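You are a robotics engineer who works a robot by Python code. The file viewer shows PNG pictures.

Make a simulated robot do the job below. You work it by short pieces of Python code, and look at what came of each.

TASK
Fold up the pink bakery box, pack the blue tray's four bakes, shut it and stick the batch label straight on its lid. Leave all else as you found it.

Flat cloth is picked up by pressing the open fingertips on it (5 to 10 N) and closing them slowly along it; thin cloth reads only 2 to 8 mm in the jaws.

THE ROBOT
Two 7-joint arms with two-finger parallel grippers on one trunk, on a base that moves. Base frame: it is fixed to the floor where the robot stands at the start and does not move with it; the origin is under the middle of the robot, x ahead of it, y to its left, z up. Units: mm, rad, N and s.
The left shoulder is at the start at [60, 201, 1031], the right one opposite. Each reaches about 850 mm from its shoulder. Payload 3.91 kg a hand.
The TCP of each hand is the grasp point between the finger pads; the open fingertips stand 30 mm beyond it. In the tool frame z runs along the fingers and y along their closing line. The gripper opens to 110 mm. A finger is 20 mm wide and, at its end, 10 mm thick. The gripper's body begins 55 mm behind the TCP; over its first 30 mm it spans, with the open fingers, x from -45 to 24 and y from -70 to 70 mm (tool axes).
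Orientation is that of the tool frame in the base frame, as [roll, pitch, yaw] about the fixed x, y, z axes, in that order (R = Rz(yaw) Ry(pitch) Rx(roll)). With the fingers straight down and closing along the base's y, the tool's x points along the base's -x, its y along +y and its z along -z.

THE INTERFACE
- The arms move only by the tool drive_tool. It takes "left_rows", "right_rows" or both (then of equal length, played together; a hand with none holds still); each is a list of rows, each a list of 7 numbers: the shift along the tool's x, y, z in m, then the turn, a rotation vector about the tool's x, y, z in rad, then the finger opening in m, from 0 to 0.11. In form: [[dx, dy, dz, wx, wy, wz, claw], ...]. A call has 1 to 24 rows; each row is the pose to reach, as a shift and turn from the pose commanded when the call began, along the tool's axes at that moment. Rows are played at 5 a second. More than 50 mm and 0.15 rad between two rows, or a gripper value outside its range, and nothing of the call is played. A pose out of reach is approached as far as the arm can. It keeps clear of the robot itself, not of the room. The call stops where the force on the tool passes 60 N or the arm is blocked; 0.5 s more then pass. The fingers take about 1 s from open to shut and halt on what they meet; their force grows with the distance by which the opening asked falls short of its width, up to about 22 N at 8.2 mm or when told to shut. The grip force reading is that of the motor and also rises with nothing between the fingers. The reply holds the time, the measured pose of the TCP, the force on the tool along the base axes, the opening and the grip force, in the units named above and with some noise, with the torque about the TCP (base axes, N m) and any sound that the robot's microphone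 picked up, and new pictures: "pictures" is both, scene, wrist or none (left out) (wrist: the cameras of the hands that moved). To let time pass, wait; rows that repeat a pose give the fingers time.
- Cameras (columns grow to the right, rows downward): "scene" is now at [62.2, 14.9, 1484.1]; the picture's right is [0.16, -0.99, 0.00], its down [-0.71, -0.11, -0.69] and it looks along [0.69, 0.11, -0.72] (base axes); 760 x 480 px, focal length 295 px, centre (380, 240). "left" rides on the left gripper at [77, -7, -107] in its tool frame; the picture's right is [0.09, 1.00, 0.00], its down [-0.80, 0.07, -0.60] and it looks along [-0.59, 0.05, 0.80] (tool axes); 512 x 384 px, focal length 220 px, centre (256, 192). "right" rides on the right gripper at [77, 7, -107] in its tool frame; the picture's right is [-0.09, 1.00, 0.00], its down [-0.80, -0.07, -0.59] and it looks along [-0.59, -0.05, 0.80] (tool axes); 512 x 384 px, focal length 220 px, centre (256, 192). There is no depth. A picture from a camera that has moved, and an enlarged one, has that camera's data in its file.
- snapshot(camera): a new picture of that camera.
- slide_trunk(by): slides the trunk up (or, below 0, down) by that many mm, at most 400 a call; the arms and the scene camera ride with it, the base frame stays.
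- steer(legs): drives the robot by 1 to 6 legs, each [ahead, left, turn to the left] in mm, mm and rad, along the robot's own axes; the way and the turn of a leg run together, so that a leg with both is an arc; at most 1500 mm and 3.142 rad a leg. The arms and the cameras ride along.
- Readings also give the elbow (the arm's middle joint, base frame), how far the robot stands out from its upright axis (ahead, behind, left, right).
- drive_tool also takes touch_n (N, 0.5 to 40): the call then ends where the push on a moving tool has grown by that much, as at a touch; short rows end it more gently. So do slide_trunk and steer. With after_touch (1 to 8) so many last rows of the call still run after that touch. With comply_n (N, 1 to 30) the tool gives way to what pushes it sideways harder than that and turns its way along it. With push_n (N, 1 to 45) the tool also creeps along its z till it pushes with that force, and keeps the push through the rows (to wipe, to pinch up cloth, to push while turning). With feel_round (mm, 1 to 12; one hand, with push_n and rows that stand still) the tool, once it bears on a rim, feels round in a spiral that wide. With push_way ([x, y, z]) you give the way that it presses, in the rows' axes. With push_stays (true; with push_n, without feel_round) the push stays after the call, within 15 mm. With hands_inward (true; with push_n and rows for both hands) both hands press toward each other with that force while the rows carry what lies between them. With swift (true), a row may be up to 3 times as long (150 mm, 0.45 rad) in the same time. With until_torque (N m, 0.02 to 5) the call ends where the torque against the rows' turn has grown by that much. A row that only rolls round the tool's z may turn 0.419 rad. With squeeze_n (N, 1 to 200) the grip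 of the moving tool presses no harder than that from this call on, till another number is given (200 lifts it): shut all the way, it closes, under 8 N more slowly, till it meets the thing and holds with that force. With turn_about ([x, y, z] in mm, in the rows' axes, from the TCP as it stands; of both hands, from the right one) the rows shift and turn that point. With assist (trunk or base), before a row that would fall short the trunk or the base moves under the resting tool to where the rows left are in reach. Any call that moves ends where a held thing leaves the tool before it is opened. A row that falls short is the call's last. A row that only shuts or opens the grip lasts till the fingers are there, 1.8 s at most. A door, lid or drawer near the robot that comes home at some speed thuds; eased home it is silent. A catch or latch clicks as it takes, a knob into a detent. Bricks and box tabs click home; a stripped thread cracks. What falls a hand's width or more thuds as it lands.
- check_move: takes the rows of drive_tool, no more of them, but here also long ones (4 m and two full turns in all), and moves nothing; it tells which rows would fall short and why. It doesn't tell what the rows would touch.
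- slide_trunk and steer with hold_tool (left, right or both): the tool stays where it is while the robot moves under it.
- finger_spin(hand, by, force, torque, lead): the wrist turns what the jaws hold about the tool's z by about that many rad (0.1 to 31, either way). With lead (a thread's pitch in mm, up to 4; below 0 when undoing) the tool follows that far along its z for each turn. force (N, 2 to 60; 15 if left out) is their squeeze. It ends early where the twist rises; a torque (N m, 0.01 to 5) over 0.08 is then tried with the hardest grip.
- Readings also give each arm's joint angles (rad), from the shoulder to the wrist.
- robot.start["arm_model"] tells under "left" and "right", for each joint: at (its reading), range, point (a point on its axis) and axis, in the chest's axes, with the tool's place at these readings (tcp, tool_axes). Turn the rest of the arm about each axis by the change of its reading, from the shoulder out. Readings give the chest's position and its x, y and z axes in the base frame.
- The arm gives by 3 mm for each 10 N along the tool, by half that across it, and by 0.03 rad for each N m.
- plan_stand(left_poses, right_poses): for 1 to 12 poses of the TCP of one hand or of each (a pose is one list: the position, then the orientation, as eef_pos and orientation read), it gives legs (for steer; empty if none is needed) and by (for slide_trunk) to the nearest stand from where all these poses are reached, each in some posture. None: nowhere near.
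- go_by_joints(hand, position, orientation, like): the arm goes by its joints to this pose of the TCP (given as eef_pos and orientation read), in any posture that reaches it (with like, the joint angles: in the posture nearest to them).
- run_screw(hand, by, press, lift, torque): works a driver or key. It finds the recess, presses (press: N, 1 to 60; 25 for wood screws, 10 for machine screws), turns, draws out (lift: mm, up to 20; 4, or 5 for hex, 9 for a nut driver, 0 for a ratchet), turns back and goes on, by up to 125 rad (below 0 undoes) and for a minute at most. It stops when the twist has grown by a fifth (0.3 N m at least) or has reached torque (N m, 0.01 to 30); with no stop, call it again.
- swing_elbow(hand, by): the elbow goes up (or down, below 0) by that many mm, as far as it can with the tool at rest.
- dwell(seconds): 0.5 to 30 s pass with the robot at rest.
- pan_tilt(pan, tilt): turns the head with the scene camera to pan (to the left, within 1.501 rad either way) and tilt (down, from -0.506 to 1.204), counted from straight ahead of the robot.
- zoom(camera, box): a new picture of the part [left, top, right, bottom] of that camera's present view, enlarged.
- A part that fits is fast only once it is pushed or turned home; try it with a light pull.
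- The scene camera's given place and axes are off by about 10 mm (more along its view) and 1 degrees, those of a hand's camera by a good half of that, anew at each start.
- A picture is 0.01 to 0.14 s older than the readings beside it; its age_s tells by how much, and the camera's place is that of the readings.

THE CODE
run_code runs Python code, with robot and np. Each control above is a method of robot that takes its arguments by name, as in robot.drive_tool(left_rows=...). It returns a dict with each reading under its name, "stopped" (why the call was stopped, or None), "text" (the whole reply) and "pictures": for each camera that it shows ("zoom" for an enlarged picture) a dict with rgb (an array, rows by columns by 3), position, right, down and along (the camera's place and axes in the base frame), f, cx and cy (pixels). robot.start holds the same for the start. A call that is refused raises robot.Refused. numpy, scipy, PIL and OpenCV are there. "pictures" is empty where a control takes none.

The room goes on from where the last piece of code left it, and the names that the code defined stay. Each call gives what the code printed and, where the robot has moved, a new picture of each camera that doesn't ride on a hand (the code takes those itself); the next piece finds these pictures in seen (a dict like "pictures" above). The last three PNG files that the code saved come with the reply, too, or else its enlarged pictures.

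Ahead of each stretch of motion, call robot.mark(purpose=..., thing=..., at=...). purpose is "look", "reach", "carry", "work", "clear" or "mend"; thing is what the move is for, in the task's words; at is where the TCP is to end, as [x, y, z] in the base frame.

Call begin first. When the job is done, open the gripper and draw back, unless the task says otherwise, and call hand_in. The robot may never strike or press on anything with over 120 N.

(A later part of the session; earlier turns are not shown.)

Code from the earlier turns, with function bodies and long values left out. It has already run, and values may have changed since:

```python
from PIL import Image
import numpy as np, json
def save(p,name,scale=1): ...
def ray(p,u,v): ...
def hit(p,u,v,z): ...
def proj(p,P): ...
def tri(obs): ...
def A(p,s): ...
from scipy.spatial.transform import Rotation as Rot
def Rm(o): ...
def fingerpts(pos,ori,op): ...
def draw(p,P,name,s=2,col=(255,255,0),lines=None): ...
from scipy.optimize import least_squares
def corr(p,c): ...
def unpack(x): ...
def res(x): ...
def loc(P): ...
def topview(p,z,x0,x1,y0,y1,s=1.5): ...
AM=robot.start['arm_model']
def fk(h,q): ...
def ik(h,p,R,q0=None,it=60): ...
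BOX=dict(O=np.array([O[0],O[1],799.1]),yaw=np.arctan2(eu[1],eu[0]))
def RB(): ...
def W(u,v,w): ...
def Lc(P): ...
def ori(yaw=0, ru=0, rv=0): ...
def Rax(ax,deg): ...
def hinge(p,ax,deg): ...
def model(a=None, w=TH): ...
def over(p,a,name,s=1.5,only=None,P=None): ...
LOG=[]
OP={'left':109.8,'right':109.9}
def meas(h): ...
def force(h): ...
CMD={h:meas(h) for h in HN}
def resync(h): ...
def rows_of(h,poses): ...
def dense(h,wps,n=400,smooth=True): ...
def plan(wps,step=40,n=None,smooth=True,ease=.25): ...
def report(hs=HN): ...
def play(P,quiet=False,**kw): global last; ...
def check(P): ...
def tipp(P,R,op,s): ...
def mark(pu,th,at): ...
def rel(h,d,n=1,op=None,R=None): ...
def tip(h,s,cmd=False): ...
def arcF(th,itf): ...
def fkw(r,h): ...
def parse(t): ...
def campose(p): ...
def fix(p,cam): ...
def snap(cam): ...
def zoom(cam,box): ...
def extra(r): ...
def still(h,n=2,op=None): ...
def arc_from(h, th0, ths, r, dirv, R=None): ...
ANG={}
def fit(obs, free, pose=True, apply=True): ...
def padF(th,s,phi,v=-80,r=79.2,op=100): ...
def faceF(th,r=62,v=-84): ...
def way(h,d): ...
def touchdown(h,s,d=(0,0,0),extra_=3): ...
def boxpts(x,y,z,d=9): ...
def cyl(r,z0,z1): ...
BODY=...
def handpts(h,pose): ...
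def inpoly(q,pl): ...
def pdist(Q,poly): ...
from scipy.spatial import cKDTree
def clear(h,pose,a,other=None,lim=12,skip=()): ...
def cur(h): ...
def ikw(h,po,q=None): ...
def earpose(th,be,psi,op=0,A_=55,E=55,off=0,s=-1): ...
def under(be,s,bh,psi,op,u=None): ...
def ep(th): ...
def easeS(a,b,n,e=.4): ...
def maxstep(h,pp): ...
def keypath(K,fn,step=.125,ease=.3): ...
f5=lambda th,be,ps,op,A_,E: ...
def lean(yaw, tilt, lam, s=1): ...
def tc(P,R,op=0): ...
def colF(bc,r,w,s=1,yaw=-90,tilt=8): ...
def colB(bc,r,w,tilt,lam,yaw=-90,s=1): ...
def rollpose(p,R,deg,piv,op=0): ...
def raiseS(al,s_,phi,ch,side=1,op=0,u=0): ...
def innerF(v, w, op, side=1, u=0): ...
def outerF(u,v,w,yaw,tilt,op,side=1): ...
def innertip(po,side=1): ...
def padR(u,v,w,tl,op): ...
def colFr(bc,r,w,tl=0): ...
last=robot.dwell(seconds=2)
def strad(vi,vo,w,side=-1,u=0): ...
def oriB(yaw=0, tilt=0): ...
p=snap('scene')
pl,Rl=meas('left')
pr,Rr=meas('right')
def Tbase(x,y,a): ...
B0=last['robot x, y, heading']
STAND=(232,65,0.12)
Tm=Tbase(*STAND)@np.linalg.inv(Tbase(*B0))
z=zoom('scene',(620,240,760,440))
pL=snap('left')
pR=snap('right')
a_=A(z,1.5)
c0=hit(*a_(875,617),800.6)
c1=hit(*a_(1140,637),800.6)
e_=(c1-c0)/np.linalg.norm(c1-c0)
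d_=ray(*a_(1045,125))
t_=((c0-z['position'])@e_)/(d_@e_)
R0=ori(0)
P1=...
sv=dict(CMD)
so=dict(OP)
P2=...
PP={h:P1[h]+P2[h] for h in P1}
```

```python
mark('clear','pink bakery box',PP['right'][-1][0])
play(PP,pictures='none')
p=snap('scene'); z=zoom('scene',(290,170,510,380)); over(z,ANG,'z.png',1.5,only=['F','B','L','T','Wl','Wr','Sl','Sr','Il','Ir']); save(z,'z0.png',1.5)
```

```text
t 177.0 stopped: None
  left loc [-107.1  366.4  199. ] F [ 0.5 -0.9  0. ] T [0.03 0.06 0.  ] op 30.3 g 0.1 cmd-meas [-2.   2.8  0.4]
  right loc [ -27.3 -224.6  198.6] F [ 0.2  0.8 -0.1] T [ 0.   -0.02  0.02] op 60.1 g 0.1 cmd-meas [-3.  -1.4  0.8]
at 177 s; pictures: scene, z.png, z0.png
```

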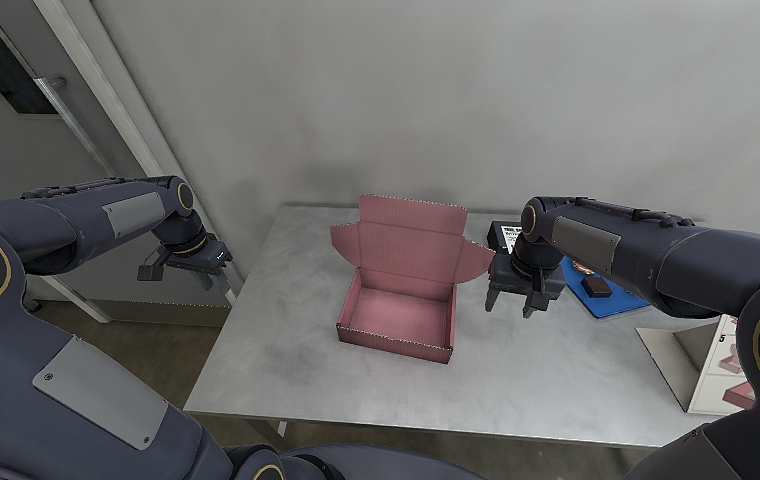

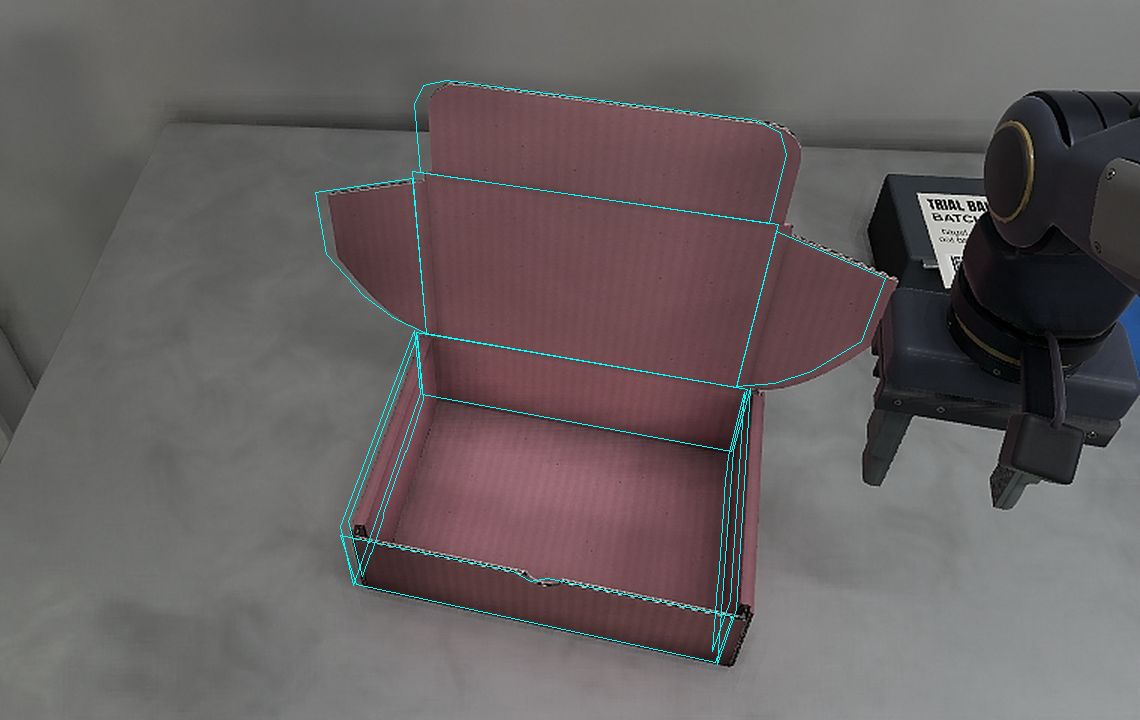

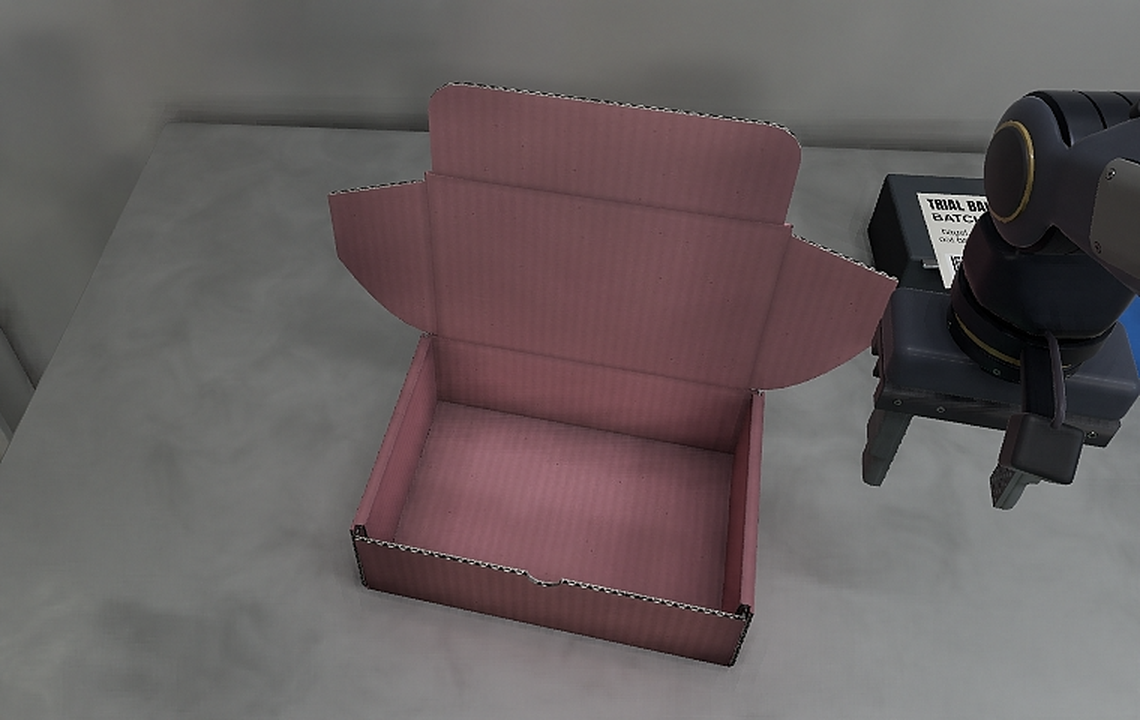

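```python
a_=A(z,1.5)
ANG.update(EBl=90,EFl=90)
fit([(*a_(329,194),'Wl',4),(*a_(897,281),'Wr',4),(*a_(426,174),'L',2),(*a_(791,226),'L',1),(*a_(352,528),'Sl',1),(*a_(364,585),'Sl',0),(*a_(735,662),'Sr',0),(*a_(545,583),'F',3)],['F','B','L'],apply=False)
fit([(*a_(329,194),'Wl',4),(*a_(897,281),'Wr',4),(*a_(426,174),'L',2),(*a_(791,226),'L',1),(*a_(352,528),'Sl',1),(*a_(364,585),'Sl',0),(*a_(735,662),'Sr',0),(*a_(545,583),'F',3)],['F','L'])
print(BOX)
zA=zoom('scene',(550,240,670,330)); 
resync('left'); resync('right')
B0=last['robot x, y, heading']; STAND=(230,65,0.12)
# one leg: an arc that ends at the stand
th=STAND[2]-B0[2]; d=Rot.from_euler('z',-B0[2]).as_matrix()[:2,:2]@(np.array(STAND[:2])-B0[:2])
V=np.array([[np.sin(th)/th,-(1-np.cos(th))/th],[(1-np.cos(th))/th,np.sin(th)/th]]); print(d,np.linalg.solve(V,d),th)
print([t for t in LOG if 'steer' in t or 'drove' in t][:1])
```

```text
shift [ 0.7 -8.8  0.2] {'F': 85.2, 'B': 84.2, 'L': 9.4} res [0.9 1.5 1.  0.7 1.6 1.9 2.7 0.3]
shift [ 0.7 -8.9  0.2] {'F': 85.2, 'L': 0.7} res [1.5 1.2 1.  0.7 1.6 2.  2.7 0.2]
{'O': array([667.657, 269.075, 800.6  ]), 'yaw': np.float64(-0.16155481690065088)}
[  47.234 -208.825] [  23.648 -213.241] 0.22399999999999998
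[]
at 177 s; pictures: 314_zoom.png
```

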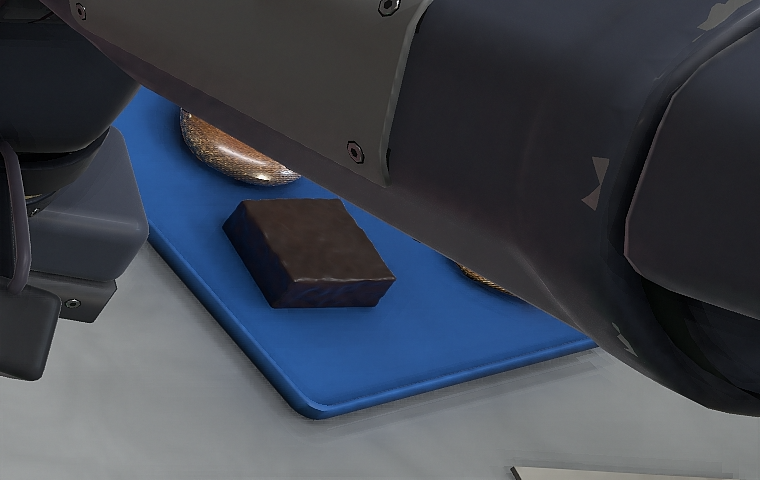

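```python
for uv in ((676,450),(686,470)):
    d_=ray(p,*uv); print((p['position']+d_*(470-p['position'][0])/d_[0]).round(0))
mark('reach',"blue tray's four bakes",[666,-59,1000])
last=robot.steer(legs=[[23.6,-213.2,0.224]]); LOG.append(last['text']); resync('left'); resync('right')
print(last['stopped'],last['robot x, y, heading'],last['right_eef_pos'],last['left_eef_pos'],last['chest position'])
p=snap('scene'); pR=snap('right'); save(pR,'r.png',1.6); save(p,'s.png',2)
```

```text
[ 470. -433.  585.]
[ 470. -611.  361.]
stopped in leg 1: the robot was blocked (the scanner: something stands in the base's way); the commanded pose is now the measured one [225.6, 97.1, 0.088] [657.3, -39.3, 999.5] [559.7, 549.7, 999.6] [224.1, 98.4, 1030.9]
at 183 s; pictures: scene, r.png, s.png
```

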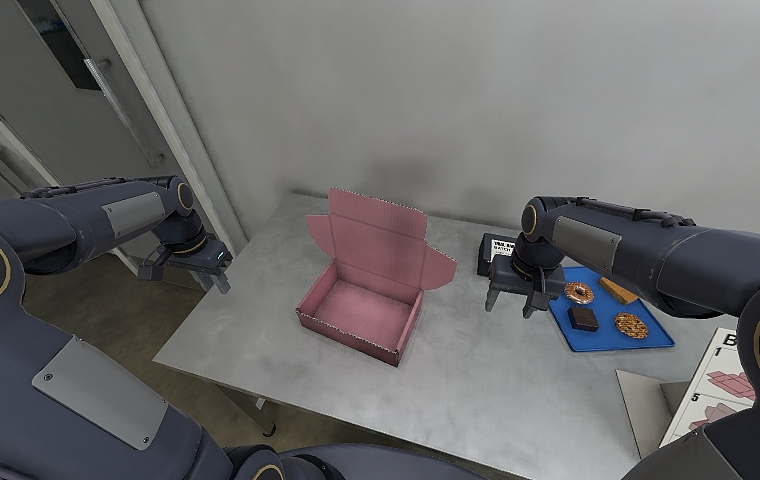

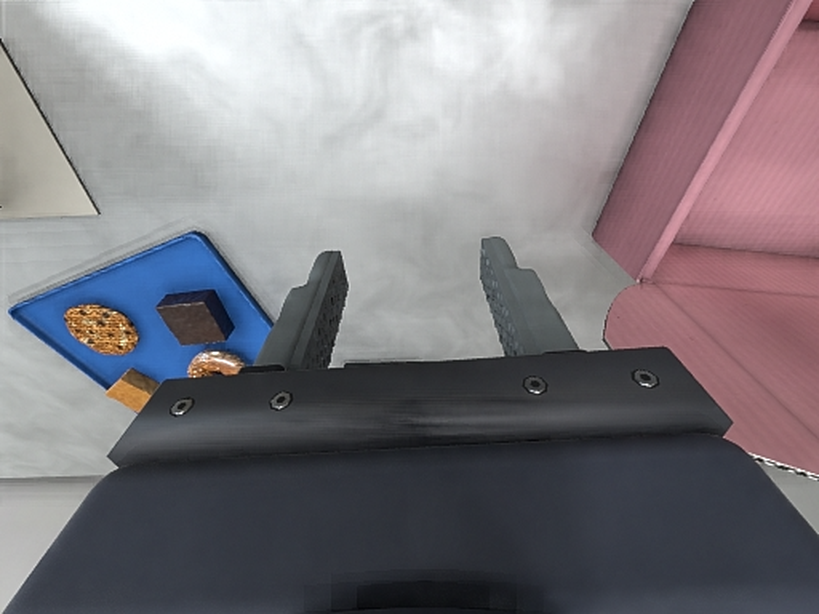

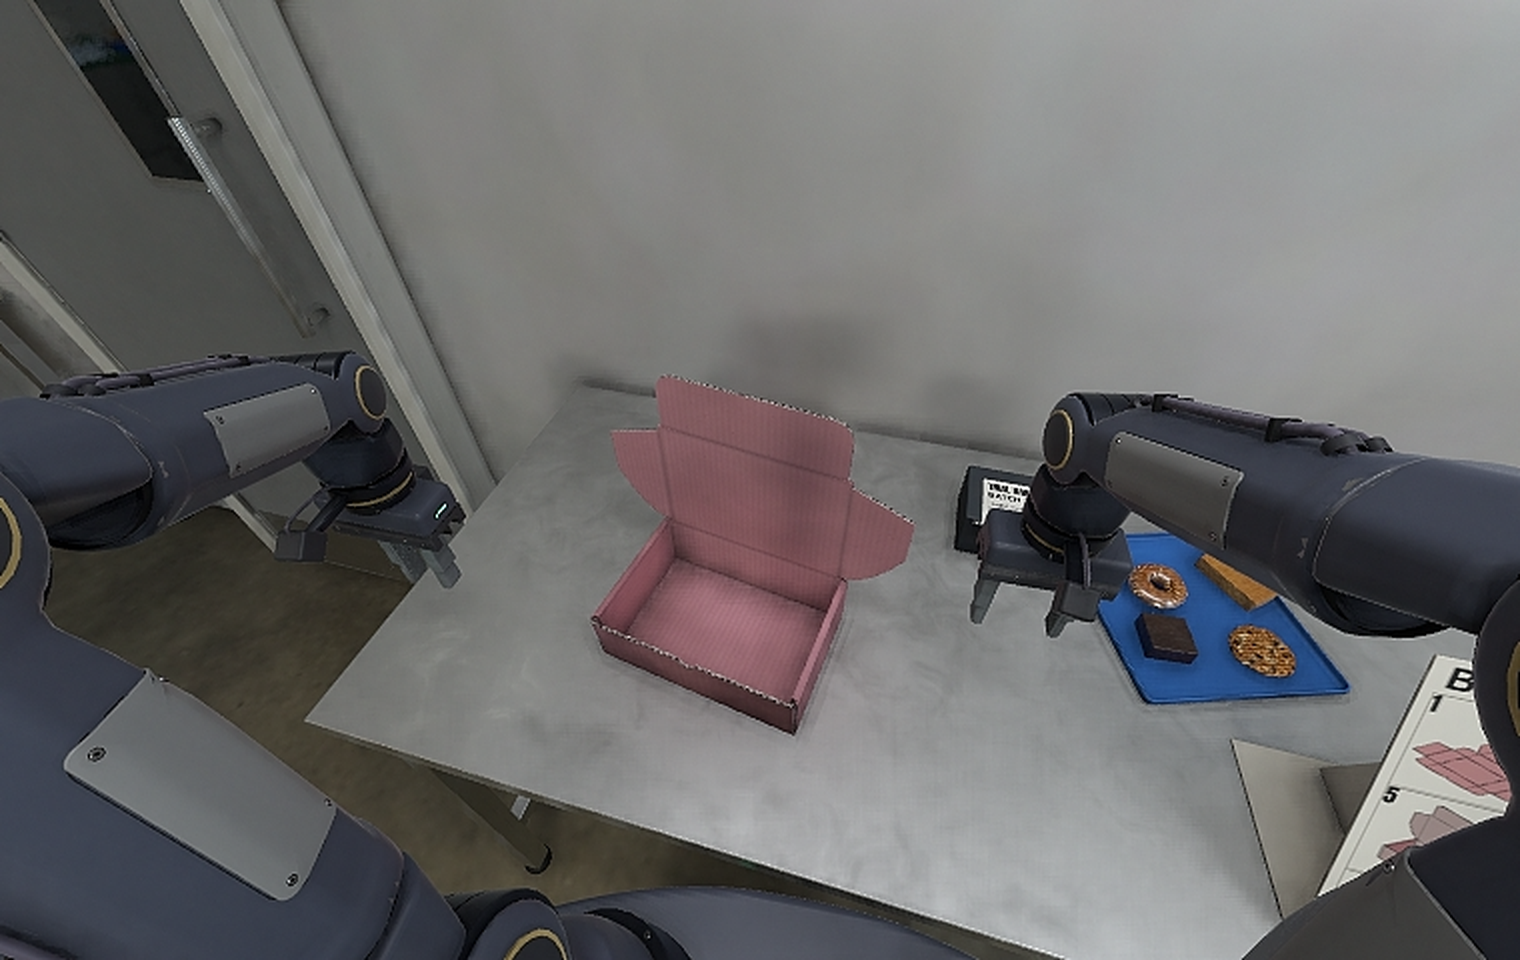

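```python
print(last['text'][:300], last['stands out'])
zB=zoom('scene',(550,255,690,360)); save(zB,'zb.png',1.6)
zC=zoom('right',(0,130,180,275)); save(zC,'zc.png',2)
tv=topview(zB,825,700,1020,-480,-150,3); Image.fromarray(tv).save('tv.png')
```

```text
time: 182.9
left_eef_pos: [559.7, 549.7, 999.6]
left_orientation: [3.135, -0.01, -3.11]
left_ft_force: [0.5, 0.8, -0.5]
left_torque: [-0.01, 0.01, 0.0]
left_opening: 30.3
left_grasp_force: 0.0
left_joint angles: [0.152, 0.157, -0.314, 1.733, -0.304, 1.122, -0.401]
left_elbow: [304.9, 428.4, 1342.9]
 [466.0, 287.0, 478.0, 298.0]
at 183 s; pictures: zb.png, zc.png, tv.png
```

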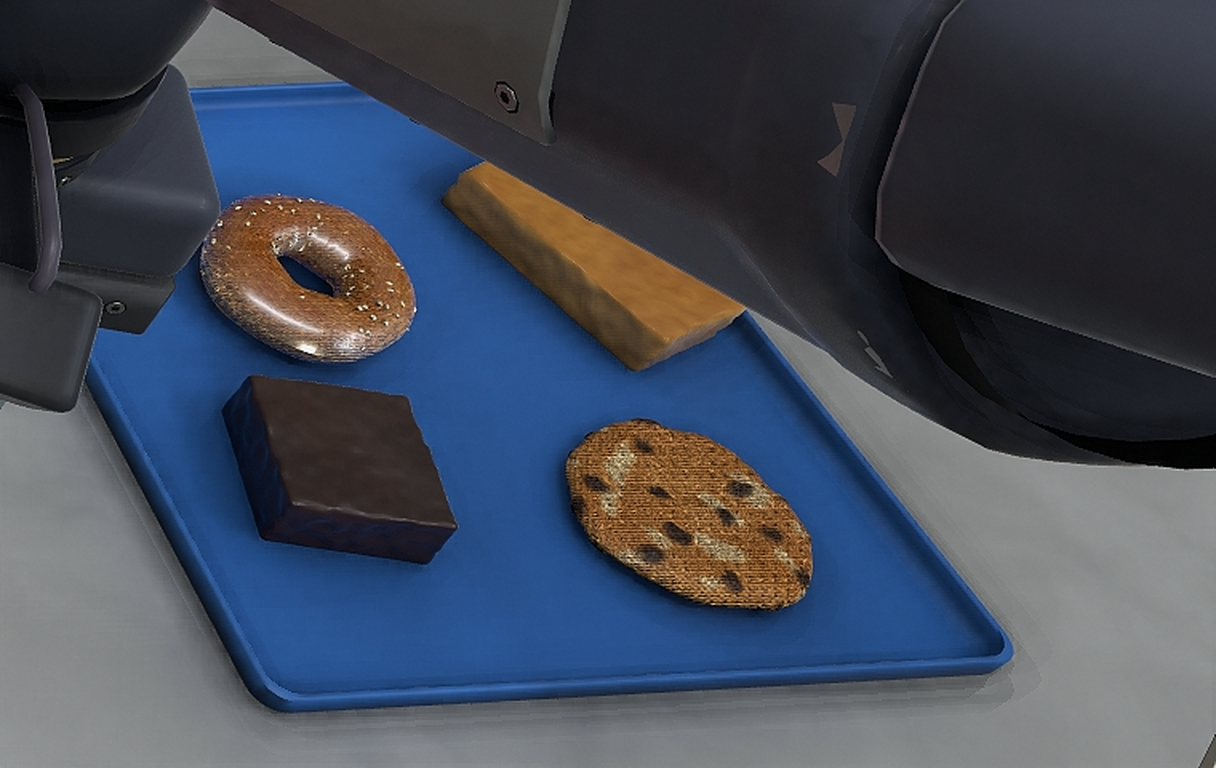

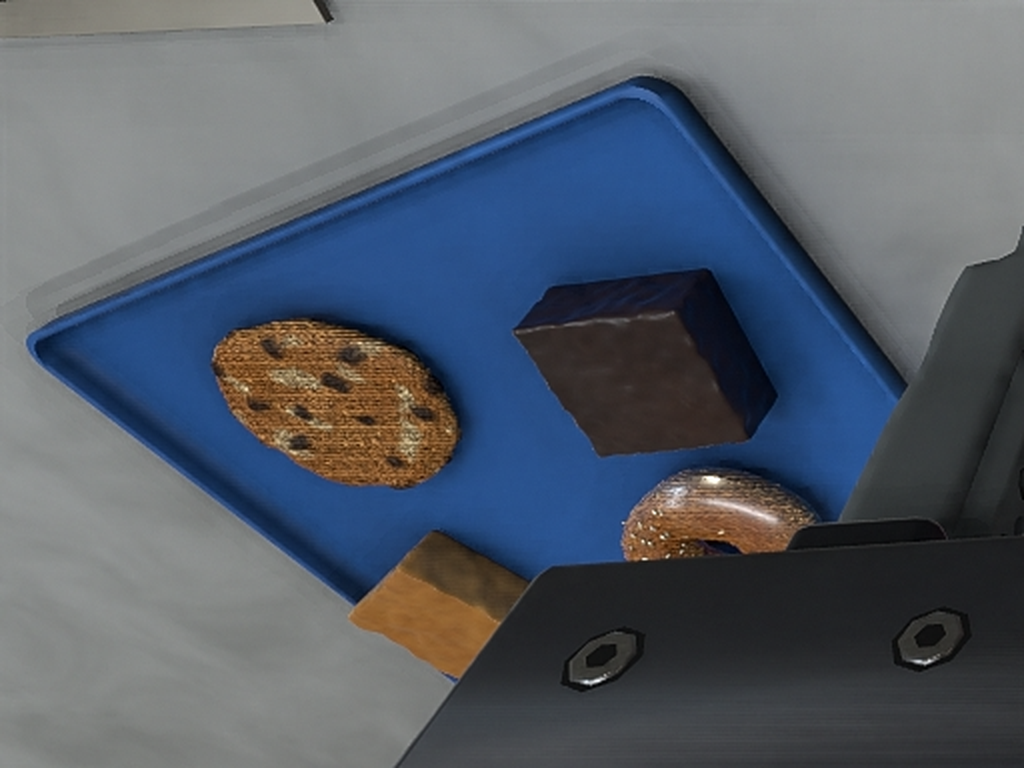

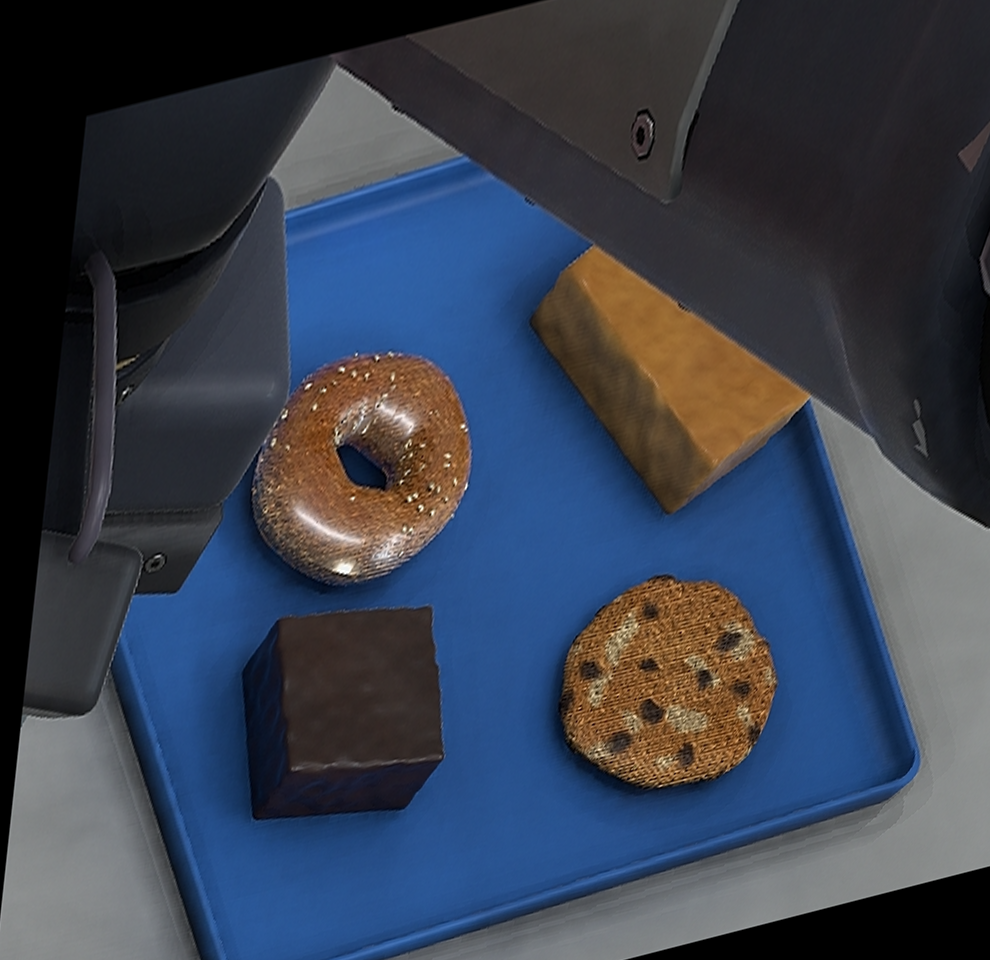

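```python
b=A(zB,1.6); c=A(zC,2); a0=A(zA,1)
pr_=lambda n,o:print(n,o[0].round(1),o[1])
BR=[]
for n,x,y,w in (('fl',(249,377),(748,440),(243,200)),('fr',(407,397),(600,456),(339,199)),('nr',(457,525),(513,330),(396,279)),('nl',(291,503),(677,313),(294,281))):
    o=tri([b(*x),c(*y),a0(*w)]); pr_('brownie top '+n,o); BR.append(o[0])
for n,x,y,w in (('fl',(222,408),(777,395),(222,227)),('nl',(262,540),(708,269),(272,307)),('nr',(430,563),(547,288),(376,306))): pr_('brownie bot '+n,tri([b(*x),c(*y),a0(*w)]))
for n,x,y in (('nr top',(742,313),(349,617)),('nl top',(668,338),(398,566)),('nl bot',(637,370),(435,531))): pr_('bar '+n,tri([b(*x),c(*y)]))
print('bar fl bot',hit(*b(443,201),804).round(1),'fl top',hit(*b(464,172),827).round(1))
for x,y in (((678,533),(334,382)),((741,489),(299,442)),((595,484),(422,413)),((731,581),(275,347))): pr_('cookie',tri([b(*x),c(*y)]))
pr_('tray corner',tri([b(1010,645),c(30,345)]))
def circ(P):
    P=np.array(P)[:,:2]; s=least_squares(lambda x:np.linalg.norm(P-x[:2],axis=1)-x[2],[*P.mean(0),30]); return s.x.round(1),np.abs(s.fun).max().round(1)
print('cookie',circ([hit(*b(*q),811) for q in ((567,465),(590,433),(640,420),(700,436),(760,474),(800,520),(813,560),(803,597),(770,610),(700,605),(640,578),(590,535))]))
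print('cookie R',circ([hit(*c(*q),811) for q in ((212,360),(235,330),(290,319),(360,332),(420,362),(452,400),(460,440),(440,475),(400,488),(330,480),(270,448),(228,405))]))
print('bagel',circ([hit(*b(*q),816) for q in ((202,258),(222,212),(280,195),(350,212),(400,258),(415,305),(390,345),(335,362),(270,343),(220,305))]), hit(*b(305,262),816))
```

```text
brownie top fl [ 808.7 -238.7  832.8] [1.7, 2.1, 0.6]
brownie top fr [ 815.6 -291.5  829.2] [1.1, 2.0, 0.9]
brownie top nr [ 767.3 -297.2  827.2] [0.7, 1.6, 1.0]
brownie top nl [ 765.5 -248.2  824.2] [1.4, 2.1, 1.0]
brownie bot fl [ 813.3 -242.4  805.2] [0.7, 1.7, 1.0]
brownie bot nl [ 766.  -249.7  799.9] [1.7, 1.9, 0.3]
brownie bot nr [ 768.  -300.7  802.9] [1.1, 2.0, 0.9]
bar nr top [ 883.7 -414.   830.2] [2.7, 2.7]
bar nl top [ 866.  -388.   826.4] [0.5, 0.5]
bar nl bot [ 867.  -388.3  806.9] [1.7, 1.7]
bar fl bot [ 933.5 -341.9  804. ] fl top [ 928.3 -337.2  827. ]
cookie [ 791.9 -375.3  815.6] [1.4, 1.4]
cookie [ 815.5 -401.   815.8] [1.5, 1.5]
cookie [ 806.1 -354.4  815.1] [1.7, 1.7]
cookie [ 778.8 -388.3  813.3] [1.5, 1.5]
tray corner [ 775.8 -468.   811.7] [0.4, 0.4]
cookie (array([ 802.3, -383.2,   36.5]), np.float64(1.8))
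cookie R (array([ 807.4, -385.2,   37.2]), np.float64(2.4))
bagel (array([ 872.5, -276.5,   37.6]), np.float64(3.9)) [ 878.598 -277.13   816.   ]
at 183 s; pictures: none, as the robot has not moved
```

```python
FL=803.5; by=np.degrees(BOX['yaw'])
BK={'bar':dict(c=(906.5,-377.2),yaw=37,tilt=10,w=40,op=55,zt=808.5,pl=(-32,-48),py=by+90),
    'brownie':dict(c=(790.3,-270.3),yaw=5,tilt=6,w=50,op=68,zt=808,pl=(-33,52),py=by),
    'bagel':dict(c=(870.5,-275),yaw=-10,tilt=12,w=68,op=88,zt=807.5,pl=(38,52),py=by),
    'cookie':dict(c=(801.5,-381.5),yaw=-12,tilt=12,w=72,op=90,zt=805.5,pl=(38,-50),py=by)}
def pickpose(k,dz=0,op=None,back=0):
    b=BK[k]; R=oriB(b['yaw'],b['tilt']); T=np.array([*b['c'],b['zt']])+R[:,2]*0
    T[:2]+=R[:2,2]*8   # centre the pads, not the tips, on the bake
    return (T-R[:,2]*(30+back)+[0,0,dz],R,b['op'] if op is None else op)
def placepose(k,dz=0,op=0,back=0):
    b=BK[k]; R=oriB(b['py'],b['tilt']); T=W(*b['pl'],2.6+b['zt']-FL); T[:2]+=R[:2,2]*8
    return (T-R[:,2]*(30+back)+[0,0,dz],R,op)
m=AM['right']; lo,hi=np.array(m['range']).T
for k in BK:
    for n,po in (('pick',pickpose(k)),('above',pickpose(k,70)),('overbox',placepose(k,110,BK[k]['w'])),('place',placepose(k,0,BK[k]['w']+14))):
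        q,e,er,Js=ikw('right',po); print(k,n,round(e,1),round(er,3),q.round(2),clear('right',po,ANG,lim=14,skip=[('f','base')]) if n in('overbox','place') else '')
        if n in('pick','place'): print('    ',robot.check_move(right_rows=rows_of('right',[po]))['text'])
print(lo,hi)
```

```text
bar pick 0.3 0.001 [ 0.53  1.33 -0.39  0.08  0.25  1.47 -1.15] 
     every row is in reach
bar above 3.5 0.008 [ 0.49  1.23 -0.44  0.08  0.28  1.57 -1.13] 
bar overbox 0.1 0.0 [-0.85  0.76 -0.24  1.63 -0.01  0.84 -0.66] []
bar place 0.0 0.0 [-0.75  0.96 -0.19  1.7  -0.03  0.56 -0.67] [('body', 'F', 7), ('f+', 'table', 6), ('f-', 'table', 6)]
     every row is in reach
brownie pick 0.0 0.0 [ 0.06  0.81 -0.59  1.4   0.21  0.78 -0.59] 
     every row is in reach
brownie above 0.2 0.001 [-0.03  0.7  -0.66  1.37  0.18  0.93 -0.56] 
brownie overbox 0.0 0.0 [-1.16  1.15 -0.6   1.14  0.24  1.16  0.94] []
brownie place 0.0 0.0 [-1.12  1.31 -0.57  1.22  0.29  0.92  0.92] [('f+', 'table', 6), ('f-', 'table', 6)]
     every row is in reach
bagel pick 0.0 0.0 [ 0.07  0.97 -0.62  1.12  0.28  0.8  -0.3 ] 
     every row is in reach
bagel above 0.0 0.0 [ 0.01  0.87 -0.68  1.09  0.26  0.95 -0.28] 
bagel overbox 0.0 0.0 [-1.07  1.22 -0.65  1.01  0.19  1.14  0.89] []
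bagel place 0.1 0.0 [-1.04  1.38 -0.63  1.09  0.25  0.92  0.89] [('body', 'Il', 13), ('f+', 'table', 5), ('f+', 'Il', 13), ('f-', 'table', 5)]
     every row is in reach
cookie pick 0.0 0.0 [ 0.28  0.84 -0.59  1.23  0.32  0.76 -0.53] 
     every row is in reach
cookie above 0.1 0.0 [ 0.19  0.74 -0.68  1.2   0.3   0.9  -0.51] 
cookie overbox 0.0 0.0 [-1.1   0.98 -0.69  1.45  0.14  0.92  0.77] []
cookie place 0.2 0.0 [-1.03  1.18 -0.64  1.51  0.24  0.67  0.74] [('f+', 'table', 3), ('f-', 'table', 3), ('f-', 'Ir', 13)]
     every row is in reach
[-2.251 -1.466 -2.566  0.035 -2.862 -2.007 -3.002] [2.251 2.059 2.566 2.653 2.862 2.007 3.002]
at 183 s; pictures: scene
```

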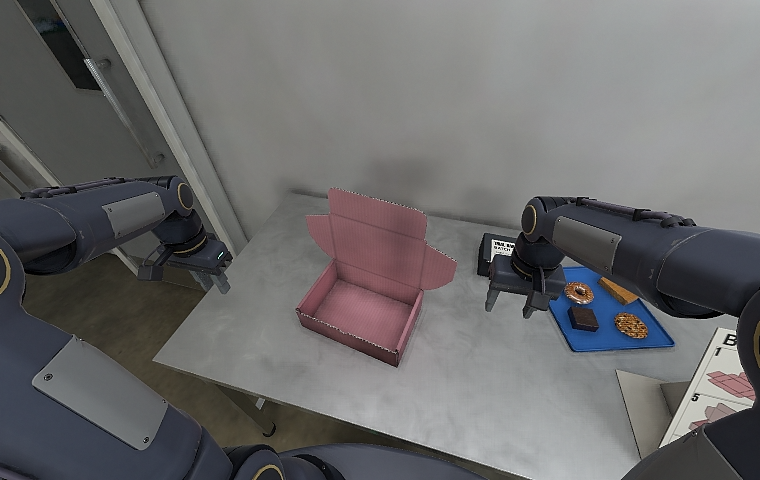

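```python
BK['bar'].update(yaw=-53,tilt=20,w=81,op=98,zt=809,pl=(50,-42),py=by)
BK['bagel'].update(pl=(38,56)); BK['cookie'].update(pl=(-22,-45),tilt=6)
CARD=np.array([[490+150*t,y,801+257*t] for t in np.linspace(0,1,14) for y in np.arange(-324,-640,-15)])
def armpts(h,q):
    Ax=np.array(last['chest axes']); pp,RR,Js=fk(h,q); C=np.array(last['chest position'])
    return [C+Ax.T@Js[i][1] for i in range(7)]
def segd(a,b,Q):
    t=np.clip((Q-a)@(b-a)/((b-a)@(b-a)+1e-9),0,1); return np.linalg.norm(a+t[:,None]*(b-a)-Q,axis=1).min()
def cardd(h,q):
    J=armpts(h,q); return round(min(segd(J[i],J[i+1],CARD) for i in range(6)))
def handcard(h,po):
    H=np.concatenate(list(handpts(h,po).values())); return round(cKDTree(Lc(CARD)).query(H)[0].min())
print(np.array(armpts('right',last['right_joint angles'])).round(0),last['right_elbow'])
for k in BK:
    for n,po in (('pick',pickpose(k)),('above',pickpose(k,70)),('place',placepose(k,0,BK[k]['w']+14))):
        q,e,er,Js=ikw('right',po); print(k,n,round(e,1),q.round(2),'elbow',armpts('right',q)[3].round(0),'card',cardd('right',q),handcard('right',po),clear('right',po,ANG,lim=14,skip=[('f','base')]) if n in('overbox','place') else '')
```

```text
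[[ 295.  -42.  880.]
 [ 300.  -97. 1031.]
 [ 327.  -97. 1129.]
 [ 390.  -97. 1357.]
 [ 476.  -79. 1308.]
 [ 656.  -41. 1204.]
 [ 656.  -41. 1134.]] [390.8, -95.5, 1356.5]
bar pick 0.0 [ 0.15  1.16 -0.87  0.79  0.35  0.88  0.44] elbow [ 614. -159. 1142.] card 131 156 
bar above 0.0 [ 0.11  1.07 -0.89  0.76  0.32  1.01  0.44] elbow [ 601. -157. 1174.] card 148 168 
bar place 0.0 [-1.11  1.22 -0.7   1.53  0.2   0.57  0.82] elbow [ 419.  142. 1238.] card 350 497 [('cam', 'F', 12), ('f+', 'table', 5), ('f-', 'table', 5)]
brownie pick 0.0 [ 0.06  0.81 -0.59  1.4   0.21  0.78 -0.59] elbow [ 553. -170. 1244.] card 112 76 
brownie above 0.2 [-0.03  0.7  -0.66  1.37  0.18  0.93 -0.56] elbow [ 526. -159. 1275.] card 138 46 
brownie place 0.0 [-1.12  1.31 -0.57  1.22  0.29  0.92  0.92] elbow [ 420.  162. 1213.] card 350 596 [('f+', 'table', 6), ('f-', 'table', 6)]
bagel pick 0.0 [ 0.07  0.97 -0.62  1.12  0.28  0.8  -0.3 ] elbow [ 584. -157. 1205.] card 142 130 
bagel above 0.0 [ 0.01  0.87 -0.68  1.09  0.26  0.95 -0.28] elbow [ 565. -150. 1236.] card 165 115 
bagel place 0.1 [-1.04  1.39 -0.63  1.07  0.25  0.93  0.89] elbow [ 446.  165. 1187.] card 350 595 [('body', 'Il', 10), ('f+', 'table', 5), ('f+', 'EBl', 13), ('f+', 'Il', 9), ('f-', 'table', 5)]
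cookie pick 0.0 [ 0.27  0.91 -0.64  1.1   0.3   0.93 -0.49] elbow [ 568. -213. 1202.] card 72 79 
cookie above 0.2 [ 0.2   0.81 -0.71  1.07  0.29  1.07 -0.47] elbow [ 551. -201. 1233.] card 112 44 
cookie place 0.1 [-1.08  1.13 -0.58  1.59  0.27  0.71  0.77] elbow [ 425.  119. 1259.] card 350 499 [('f+', 'table', 4), ('f-', 'table', 4)]
at 183 s; pictures: none, as the robot has not moved
```

```python
BK['cookie'].update(yaw=-45,tilt=14); BK['bagel'].update(pl=(38,53),yaw=-15); BK['bar'].update(pl=(48,-45))
DISP=np.array([[x,y,z] for x in np.arange(845,1001,12) for y in np.arange(-135,-9,12) for z in (830,855,878)])
def handdisp(h,po):
    H=np.concatenate(list(handpts(h,po).values())); return round(cKDTree(Lc(DISP)).query(H)[0].min())
def audit(h,pp,lim=12,skip=(('f','base'),)):
    q=None; out=[]
    for po in pp:
        q,e,er,_=ikw(h,po,q); out.append((round(e),cardd(h,q),handcard(h,po),handdisp(h,po)))
    o=np.array(out); print('ik err',o[:,0].max(),'arm-card',o[:,1].min(),'hand-card',o[:,2].min(),'hand-disp',o[:,3].min(),'step',np.round(maxstep(h,pp),2))
    for i,po in enumerate(pp):
        c=[x for x in clear(h,po,ANG,lim=lim,skip=skip) if x[1]!='table']
        if c: print('  row',i,c)
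for k in ('cookie','bagel'): q=ikw('right',pickpose(k))[0]; print(k,cardd('right',q),handcard('right',pickpose(k)),handcard('right',pickpose(k,50)))
g=pickpose('bar',back=45)
PP=plan({'right':[(np.array([770,-215,965.]),oriB(-28,12),85),pickpose('bar',back=85),g]},step=40)
audit('right',PP['right']); check(PP)
```

```text
cookie 78 61 70
bagel 146 132 130
ik err 0 arm-card 147 hand-card 102 hand-disp 81 step [38.75  0.1 ]
14 rows; every row is in reach
at 183 s; pictures: scene
```

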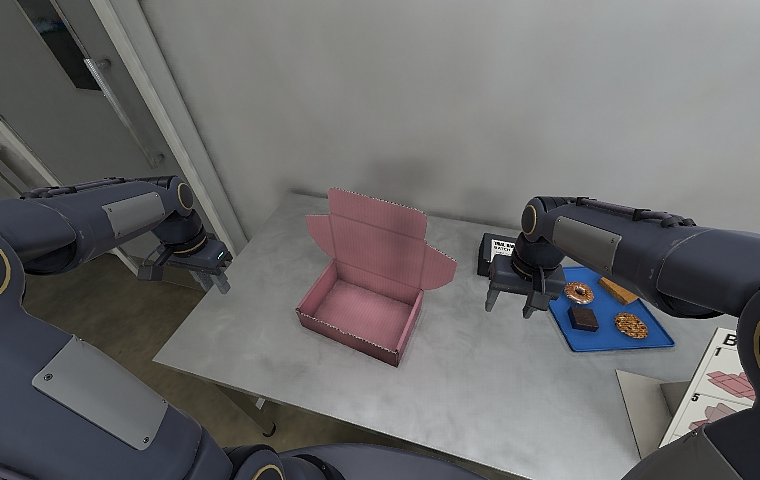

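```python
mark('reach','oat bar',pickpose('bar')[0])
play(PP,pictures='none'); print(last['right_elbow'],last['right_joint angles'],cardd('right',last['right_joint angles']))
pR=snap('right')
def bakeline(k,z):
    b=BK[k]; c=np.array([*b['c'],z])
    if k in('bagel','cookie'): return [c+b['w']/2*np.array([np.cos(a),np.sin(a),0]) for a in np.linspace(0,2*np.pi,30)]
    l=(39,81) if k=='bar' else (50,50); R=Rax('z',b['yaw']); return [c+R@[sx*l[0]/2,sy*l[1]/2,0] for sx,sy in((1,1),(1,-1),(-1,-1),(-1,1),(1,1))]
LN=lambda:[bakeline('bar',827),bakeline('bar',FL),bakeline('brownie',826),bakeline('bagel',817),bakeline('cookie',811)]
draw(pR,None,'r.png',2.2,lines=LN())
```

```text
t 186.3 stopped: None
  | stops so far: 1
  right loc [ 324.4 -583.9   76.4] F [ 0.2 -0.4  0.2] T [0.01 0.03 0.01] op 97.1 g 0.0 cmd-meas [-1.3  0.3  2.5]
[600.8, -151.1, 1180.7] [0.082, 1.061, -0.86, 0.881, 0.293, 0.902, 0.449] 146
at 186 s; pictures: scene, r.png
```

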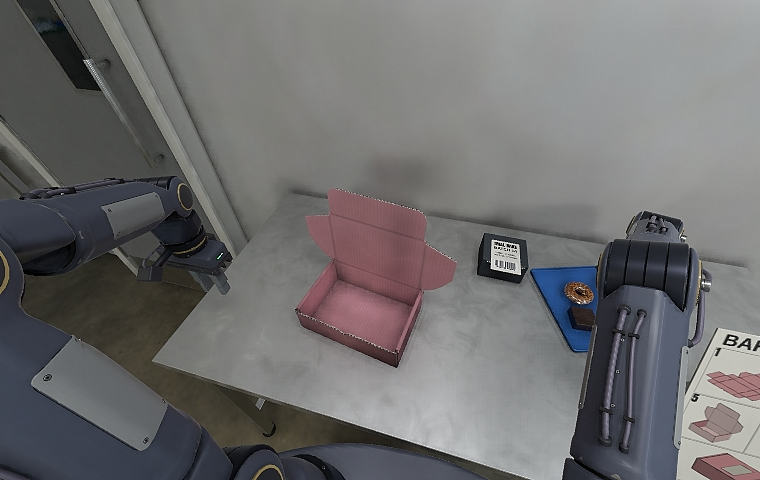

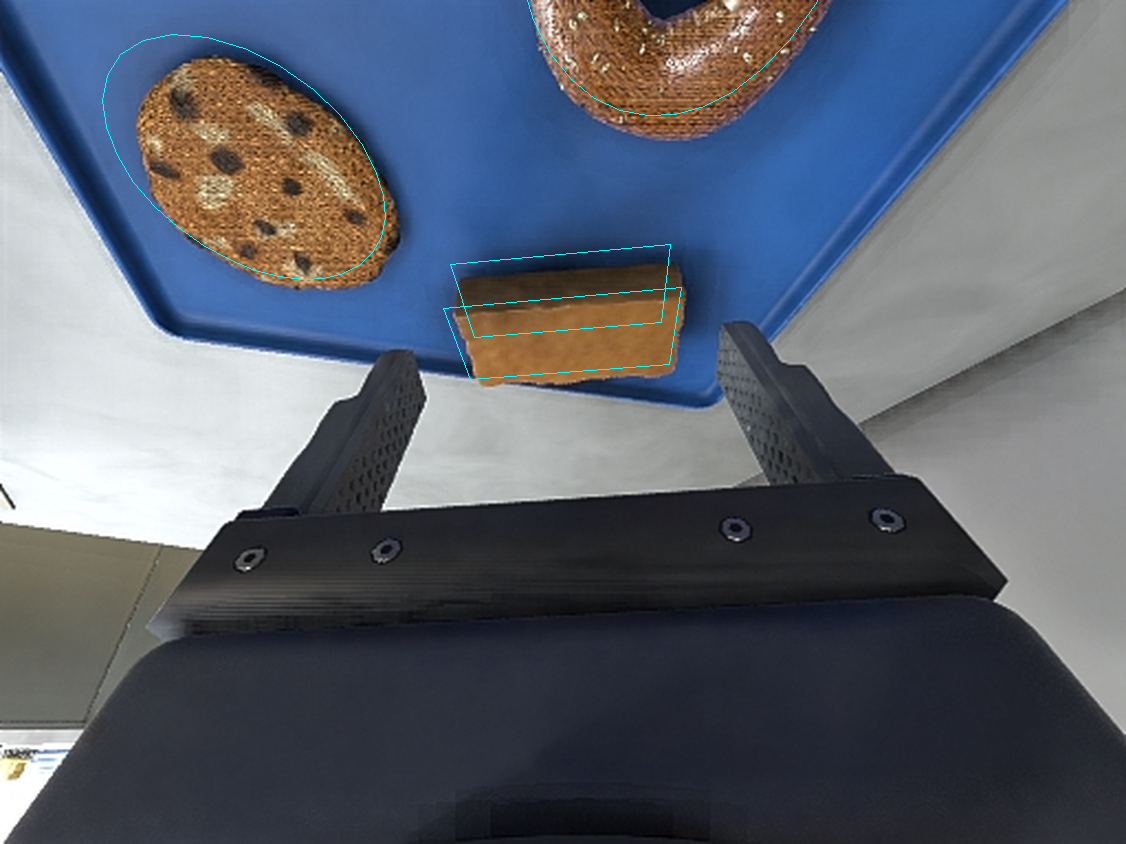

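```python
r=A(pR,2.2)
for x,y,w in (((226,160),(334,382),(678,533)),((302,263),(299,442),(741,489)),((298,123),(422,413),(595,484)),((163,170),(275,347),(731,581))): pr_('cookie',tri([r(*x),c(*y)])); pr_('   +scene',tri([r(*x),c(*y),b(*w)]))
pr_('bar nl top',tri([r(453,316),c(398,566)])); pr_('bar nr top',tri([r(478,386),c(349,617)])); pr_('bar nl bot',tri([r(458,279),c(435,531)]))
pr_('tray corner',tri([r(163,333),c(30,345)]))
for zz in (826,823): print([hit(*r(*q),zz).round(1) for q in ((453,316),(478,386),(673,374),(685,300))])
print([hit(*r(*q),803.5).round(1) for q in ((458,279),(680,263))])
for zz in(811,808): print('cookie',circ([hit(*r(*q),zz) for q in ((137,135),(150,88),(180,64),(215,56),(265,68),(320,105),(370,165),(398,225),(385,270),(340,288),(280,283),(215,250),(160,200))]))
print(meas('right')[0],pR['position'])
```

```text
cookie [ 794.  -376.4  814.9] [0.5, 0.5]
   +scene [ 793.6 -377.2  813.3] [0.2, 1.5, 1.4]
cookie [ 817.4 -401.6  815.8] [0.4, 0.4]
   +scene [ 817.1 -403.   813.9] [0.1, 1.5, 1.6]
cookie [ 809.2 -356.3  813.8] [0.5, 0.5]
   +scene [ 808.9 -357.4  811.6] [0.3, 1.7, 1.8]
cookie [ 779.5 -387.9  814.8] [0.1, 0.1]
   +scene [ 779.  -388.8  813.1] [0.5, 1.4, 1.7]
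bar nl top [ 866.8 -388.3  826.3] [0.0, 0.0]
bar nr top [ 889.5 -417.8  828.3] [0.1, 0.1]
bar nl bot [ 865.9 -385.1  810.5] [0.1, 0.1]
tray corner [ 775.9 -467.7  812.3] [0.1, 0.1]
[array([ 866.9, -388.6,  826. ]), array([ 890.6, -420.8,  826. ]), array([ 957. , -373.2,  826. ]), array([ 932.7, -341.1,  826. ])]
[array([ 867.7, -391.4,  823. ]), array([ 892. , -424.4,  823. ]), array([ 960. , -375.7,  823. ]), array([ 935.1, -342.8,  823. ])]
[array([ 867.5, -391. ,  803.5]), array([ 935.9, -341.6,  803.5])]
cookie (array([ 807. , -384. ,   35.3]), np.float64(2.5))
cookie (array([ 806.4, -386.4,   36. ]), np.float64(2.6))
[ 893.9 -359.4  877. ] [ 832.306 -268.183  953.154]
at 186 s; pictures: none, as the robot has not moved
```

```python
BK['bar'].update(c=(911.2,-380),yaw=-54.3); BK['cookie'].update(c=(806,-383)); BK['bagel'].update(c=(874,-277)); BK['brownie'].update(c=(792,-271))
resync('right'); g=pickpose('bar')
PP=plan({'right':[g]},n=4); PP['right']+=[(g[0],g[1],0)]
play(PP,pictures='none',squeeze_n=6)
pR=snap('right'); save(pR,'r.png',1.6); print(meas('right')[0]-g[0])
```

```text
t 188.9 stopped: None
  | stops so far: 1
  right loc [ 337.4 -597.1   37.8] F [0.  0.5 2.3] T [0.02 0.02 0.02] op 83.0 g 5.0 cmd-meas [ 2.1  1.  -1.2]
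[-2.209 -0.61   1.209]
at 189 s; pictures: scene, r.png
```

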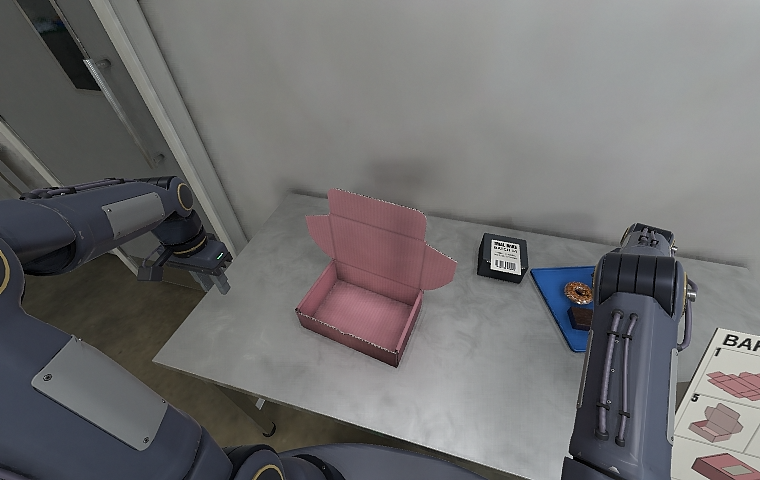

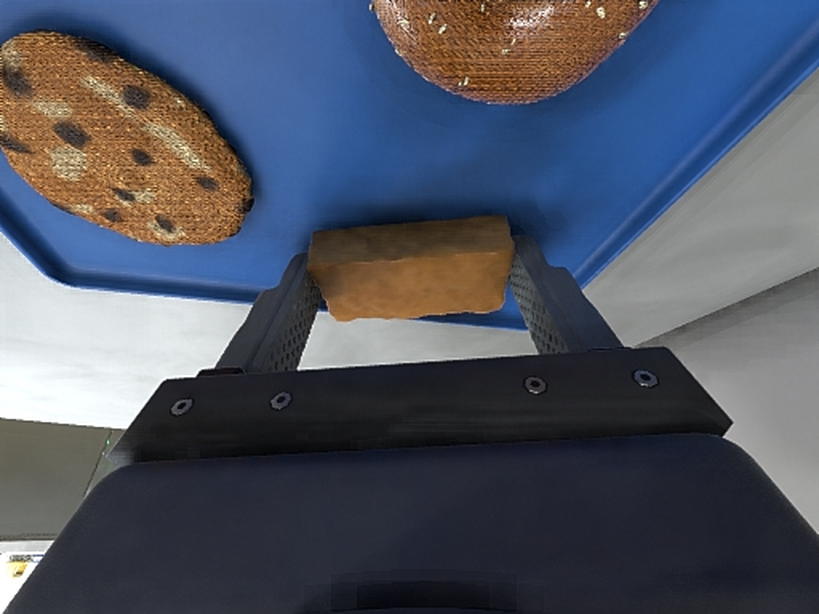

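```python
def carrypath(k,mid=(735,-130),step=42,hold=50):
    b=BK[k]; g=pickpose(k,op=0); pl=placepose(k); Rm_=oriB((b['yaw']+b['py'])/2,b['tilt'])
    hi_=placepose(k,105); u=min(b['pl'][0],15)-b['pl'][0]
    side=(hi_[0]+RB()@[u,-190-b['pl'][1],3],hi_[1],0)
    return plan({'right':[(g[0]+[-3,3,35],g[1],0),(g[0]*.72+np.array([*mid,0])*.28+[0,0,g[0][2]*.28+85],Rot.from_matrix(g[1]).as_matrix(),0),(np.array([*mid,945.]),Rm_,0),side,(hi_[0]+RB()@[u*.4,-25,0],hi_[1],0),placepose(k,hold+25),placepose(k,hold)]},step=step)
PP=carrypath('bar'); audit('right',PP['right']); check(PP)
print([Lc(q[0]+q[1][:,2]*30).round(0).tolist() for q in PP['right']])
```

```text
ik err 0 arm-card 135 hand-card 127 hand-disp 86 step [41.92  0.07]
23 rows; every row is in reach
[[345.0, -602.0, 34.0], [338.0, -595.0, 57.0], [323.0, -580.0, 73.0], [305.0, -561.0, 86.0], [285.0, -540.0, 94.0], [262.0, -517.0, 101.0], [237.0, -492.0, 106.0], [211.0, -466.0, 110.0], [183.0, -438.0, 114.0], [156.0, -407.0, 116.0], [130.0, -374.0, 116.0], [104.0, -341.0, 116.0], [78.0, -308.0, 116.0], [54.0, -275.0, 116.0], [34.0, -240.0, 116.0], [21.0, -205.0, 116.0], [16.0, -169.0, 116.0], [20.0, -137.0, 116.0], [26.0, -107.0, 115.0], [34.0, -79.0, 114.0], [44.0, -56.0, 105.0], [51.0, -45.0, 83.0], [51.0, -45.0, 58.0]]
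at 189 s; pictures: scene
```

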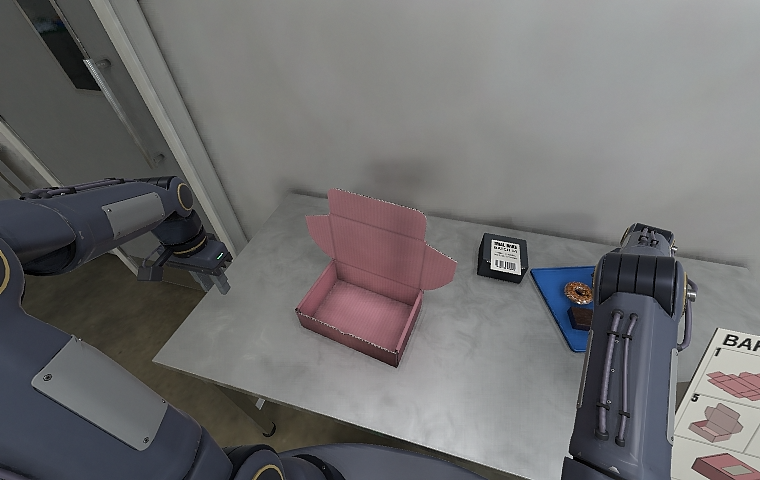

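```python
mark('carry','oat bar',placepose('bar')[0])
play(PP,pictures='none')
pR=snap('right'); over(pR,ANG,'r.png',2.2,only=['F','B','Ir','Il','base'])
```

```text
t 194.0 stopped: None
  | stops so far: 1
  right loc [ 37.2 -44.1  87.7] F [ 0.4 -0.5 -0.5] T [0.01 0.   0.  ] op 82.6 g 4.0 cmd-meas [ 3.3 -0.9 -1.4]
at 194 s; pictures: scene, r.png
```

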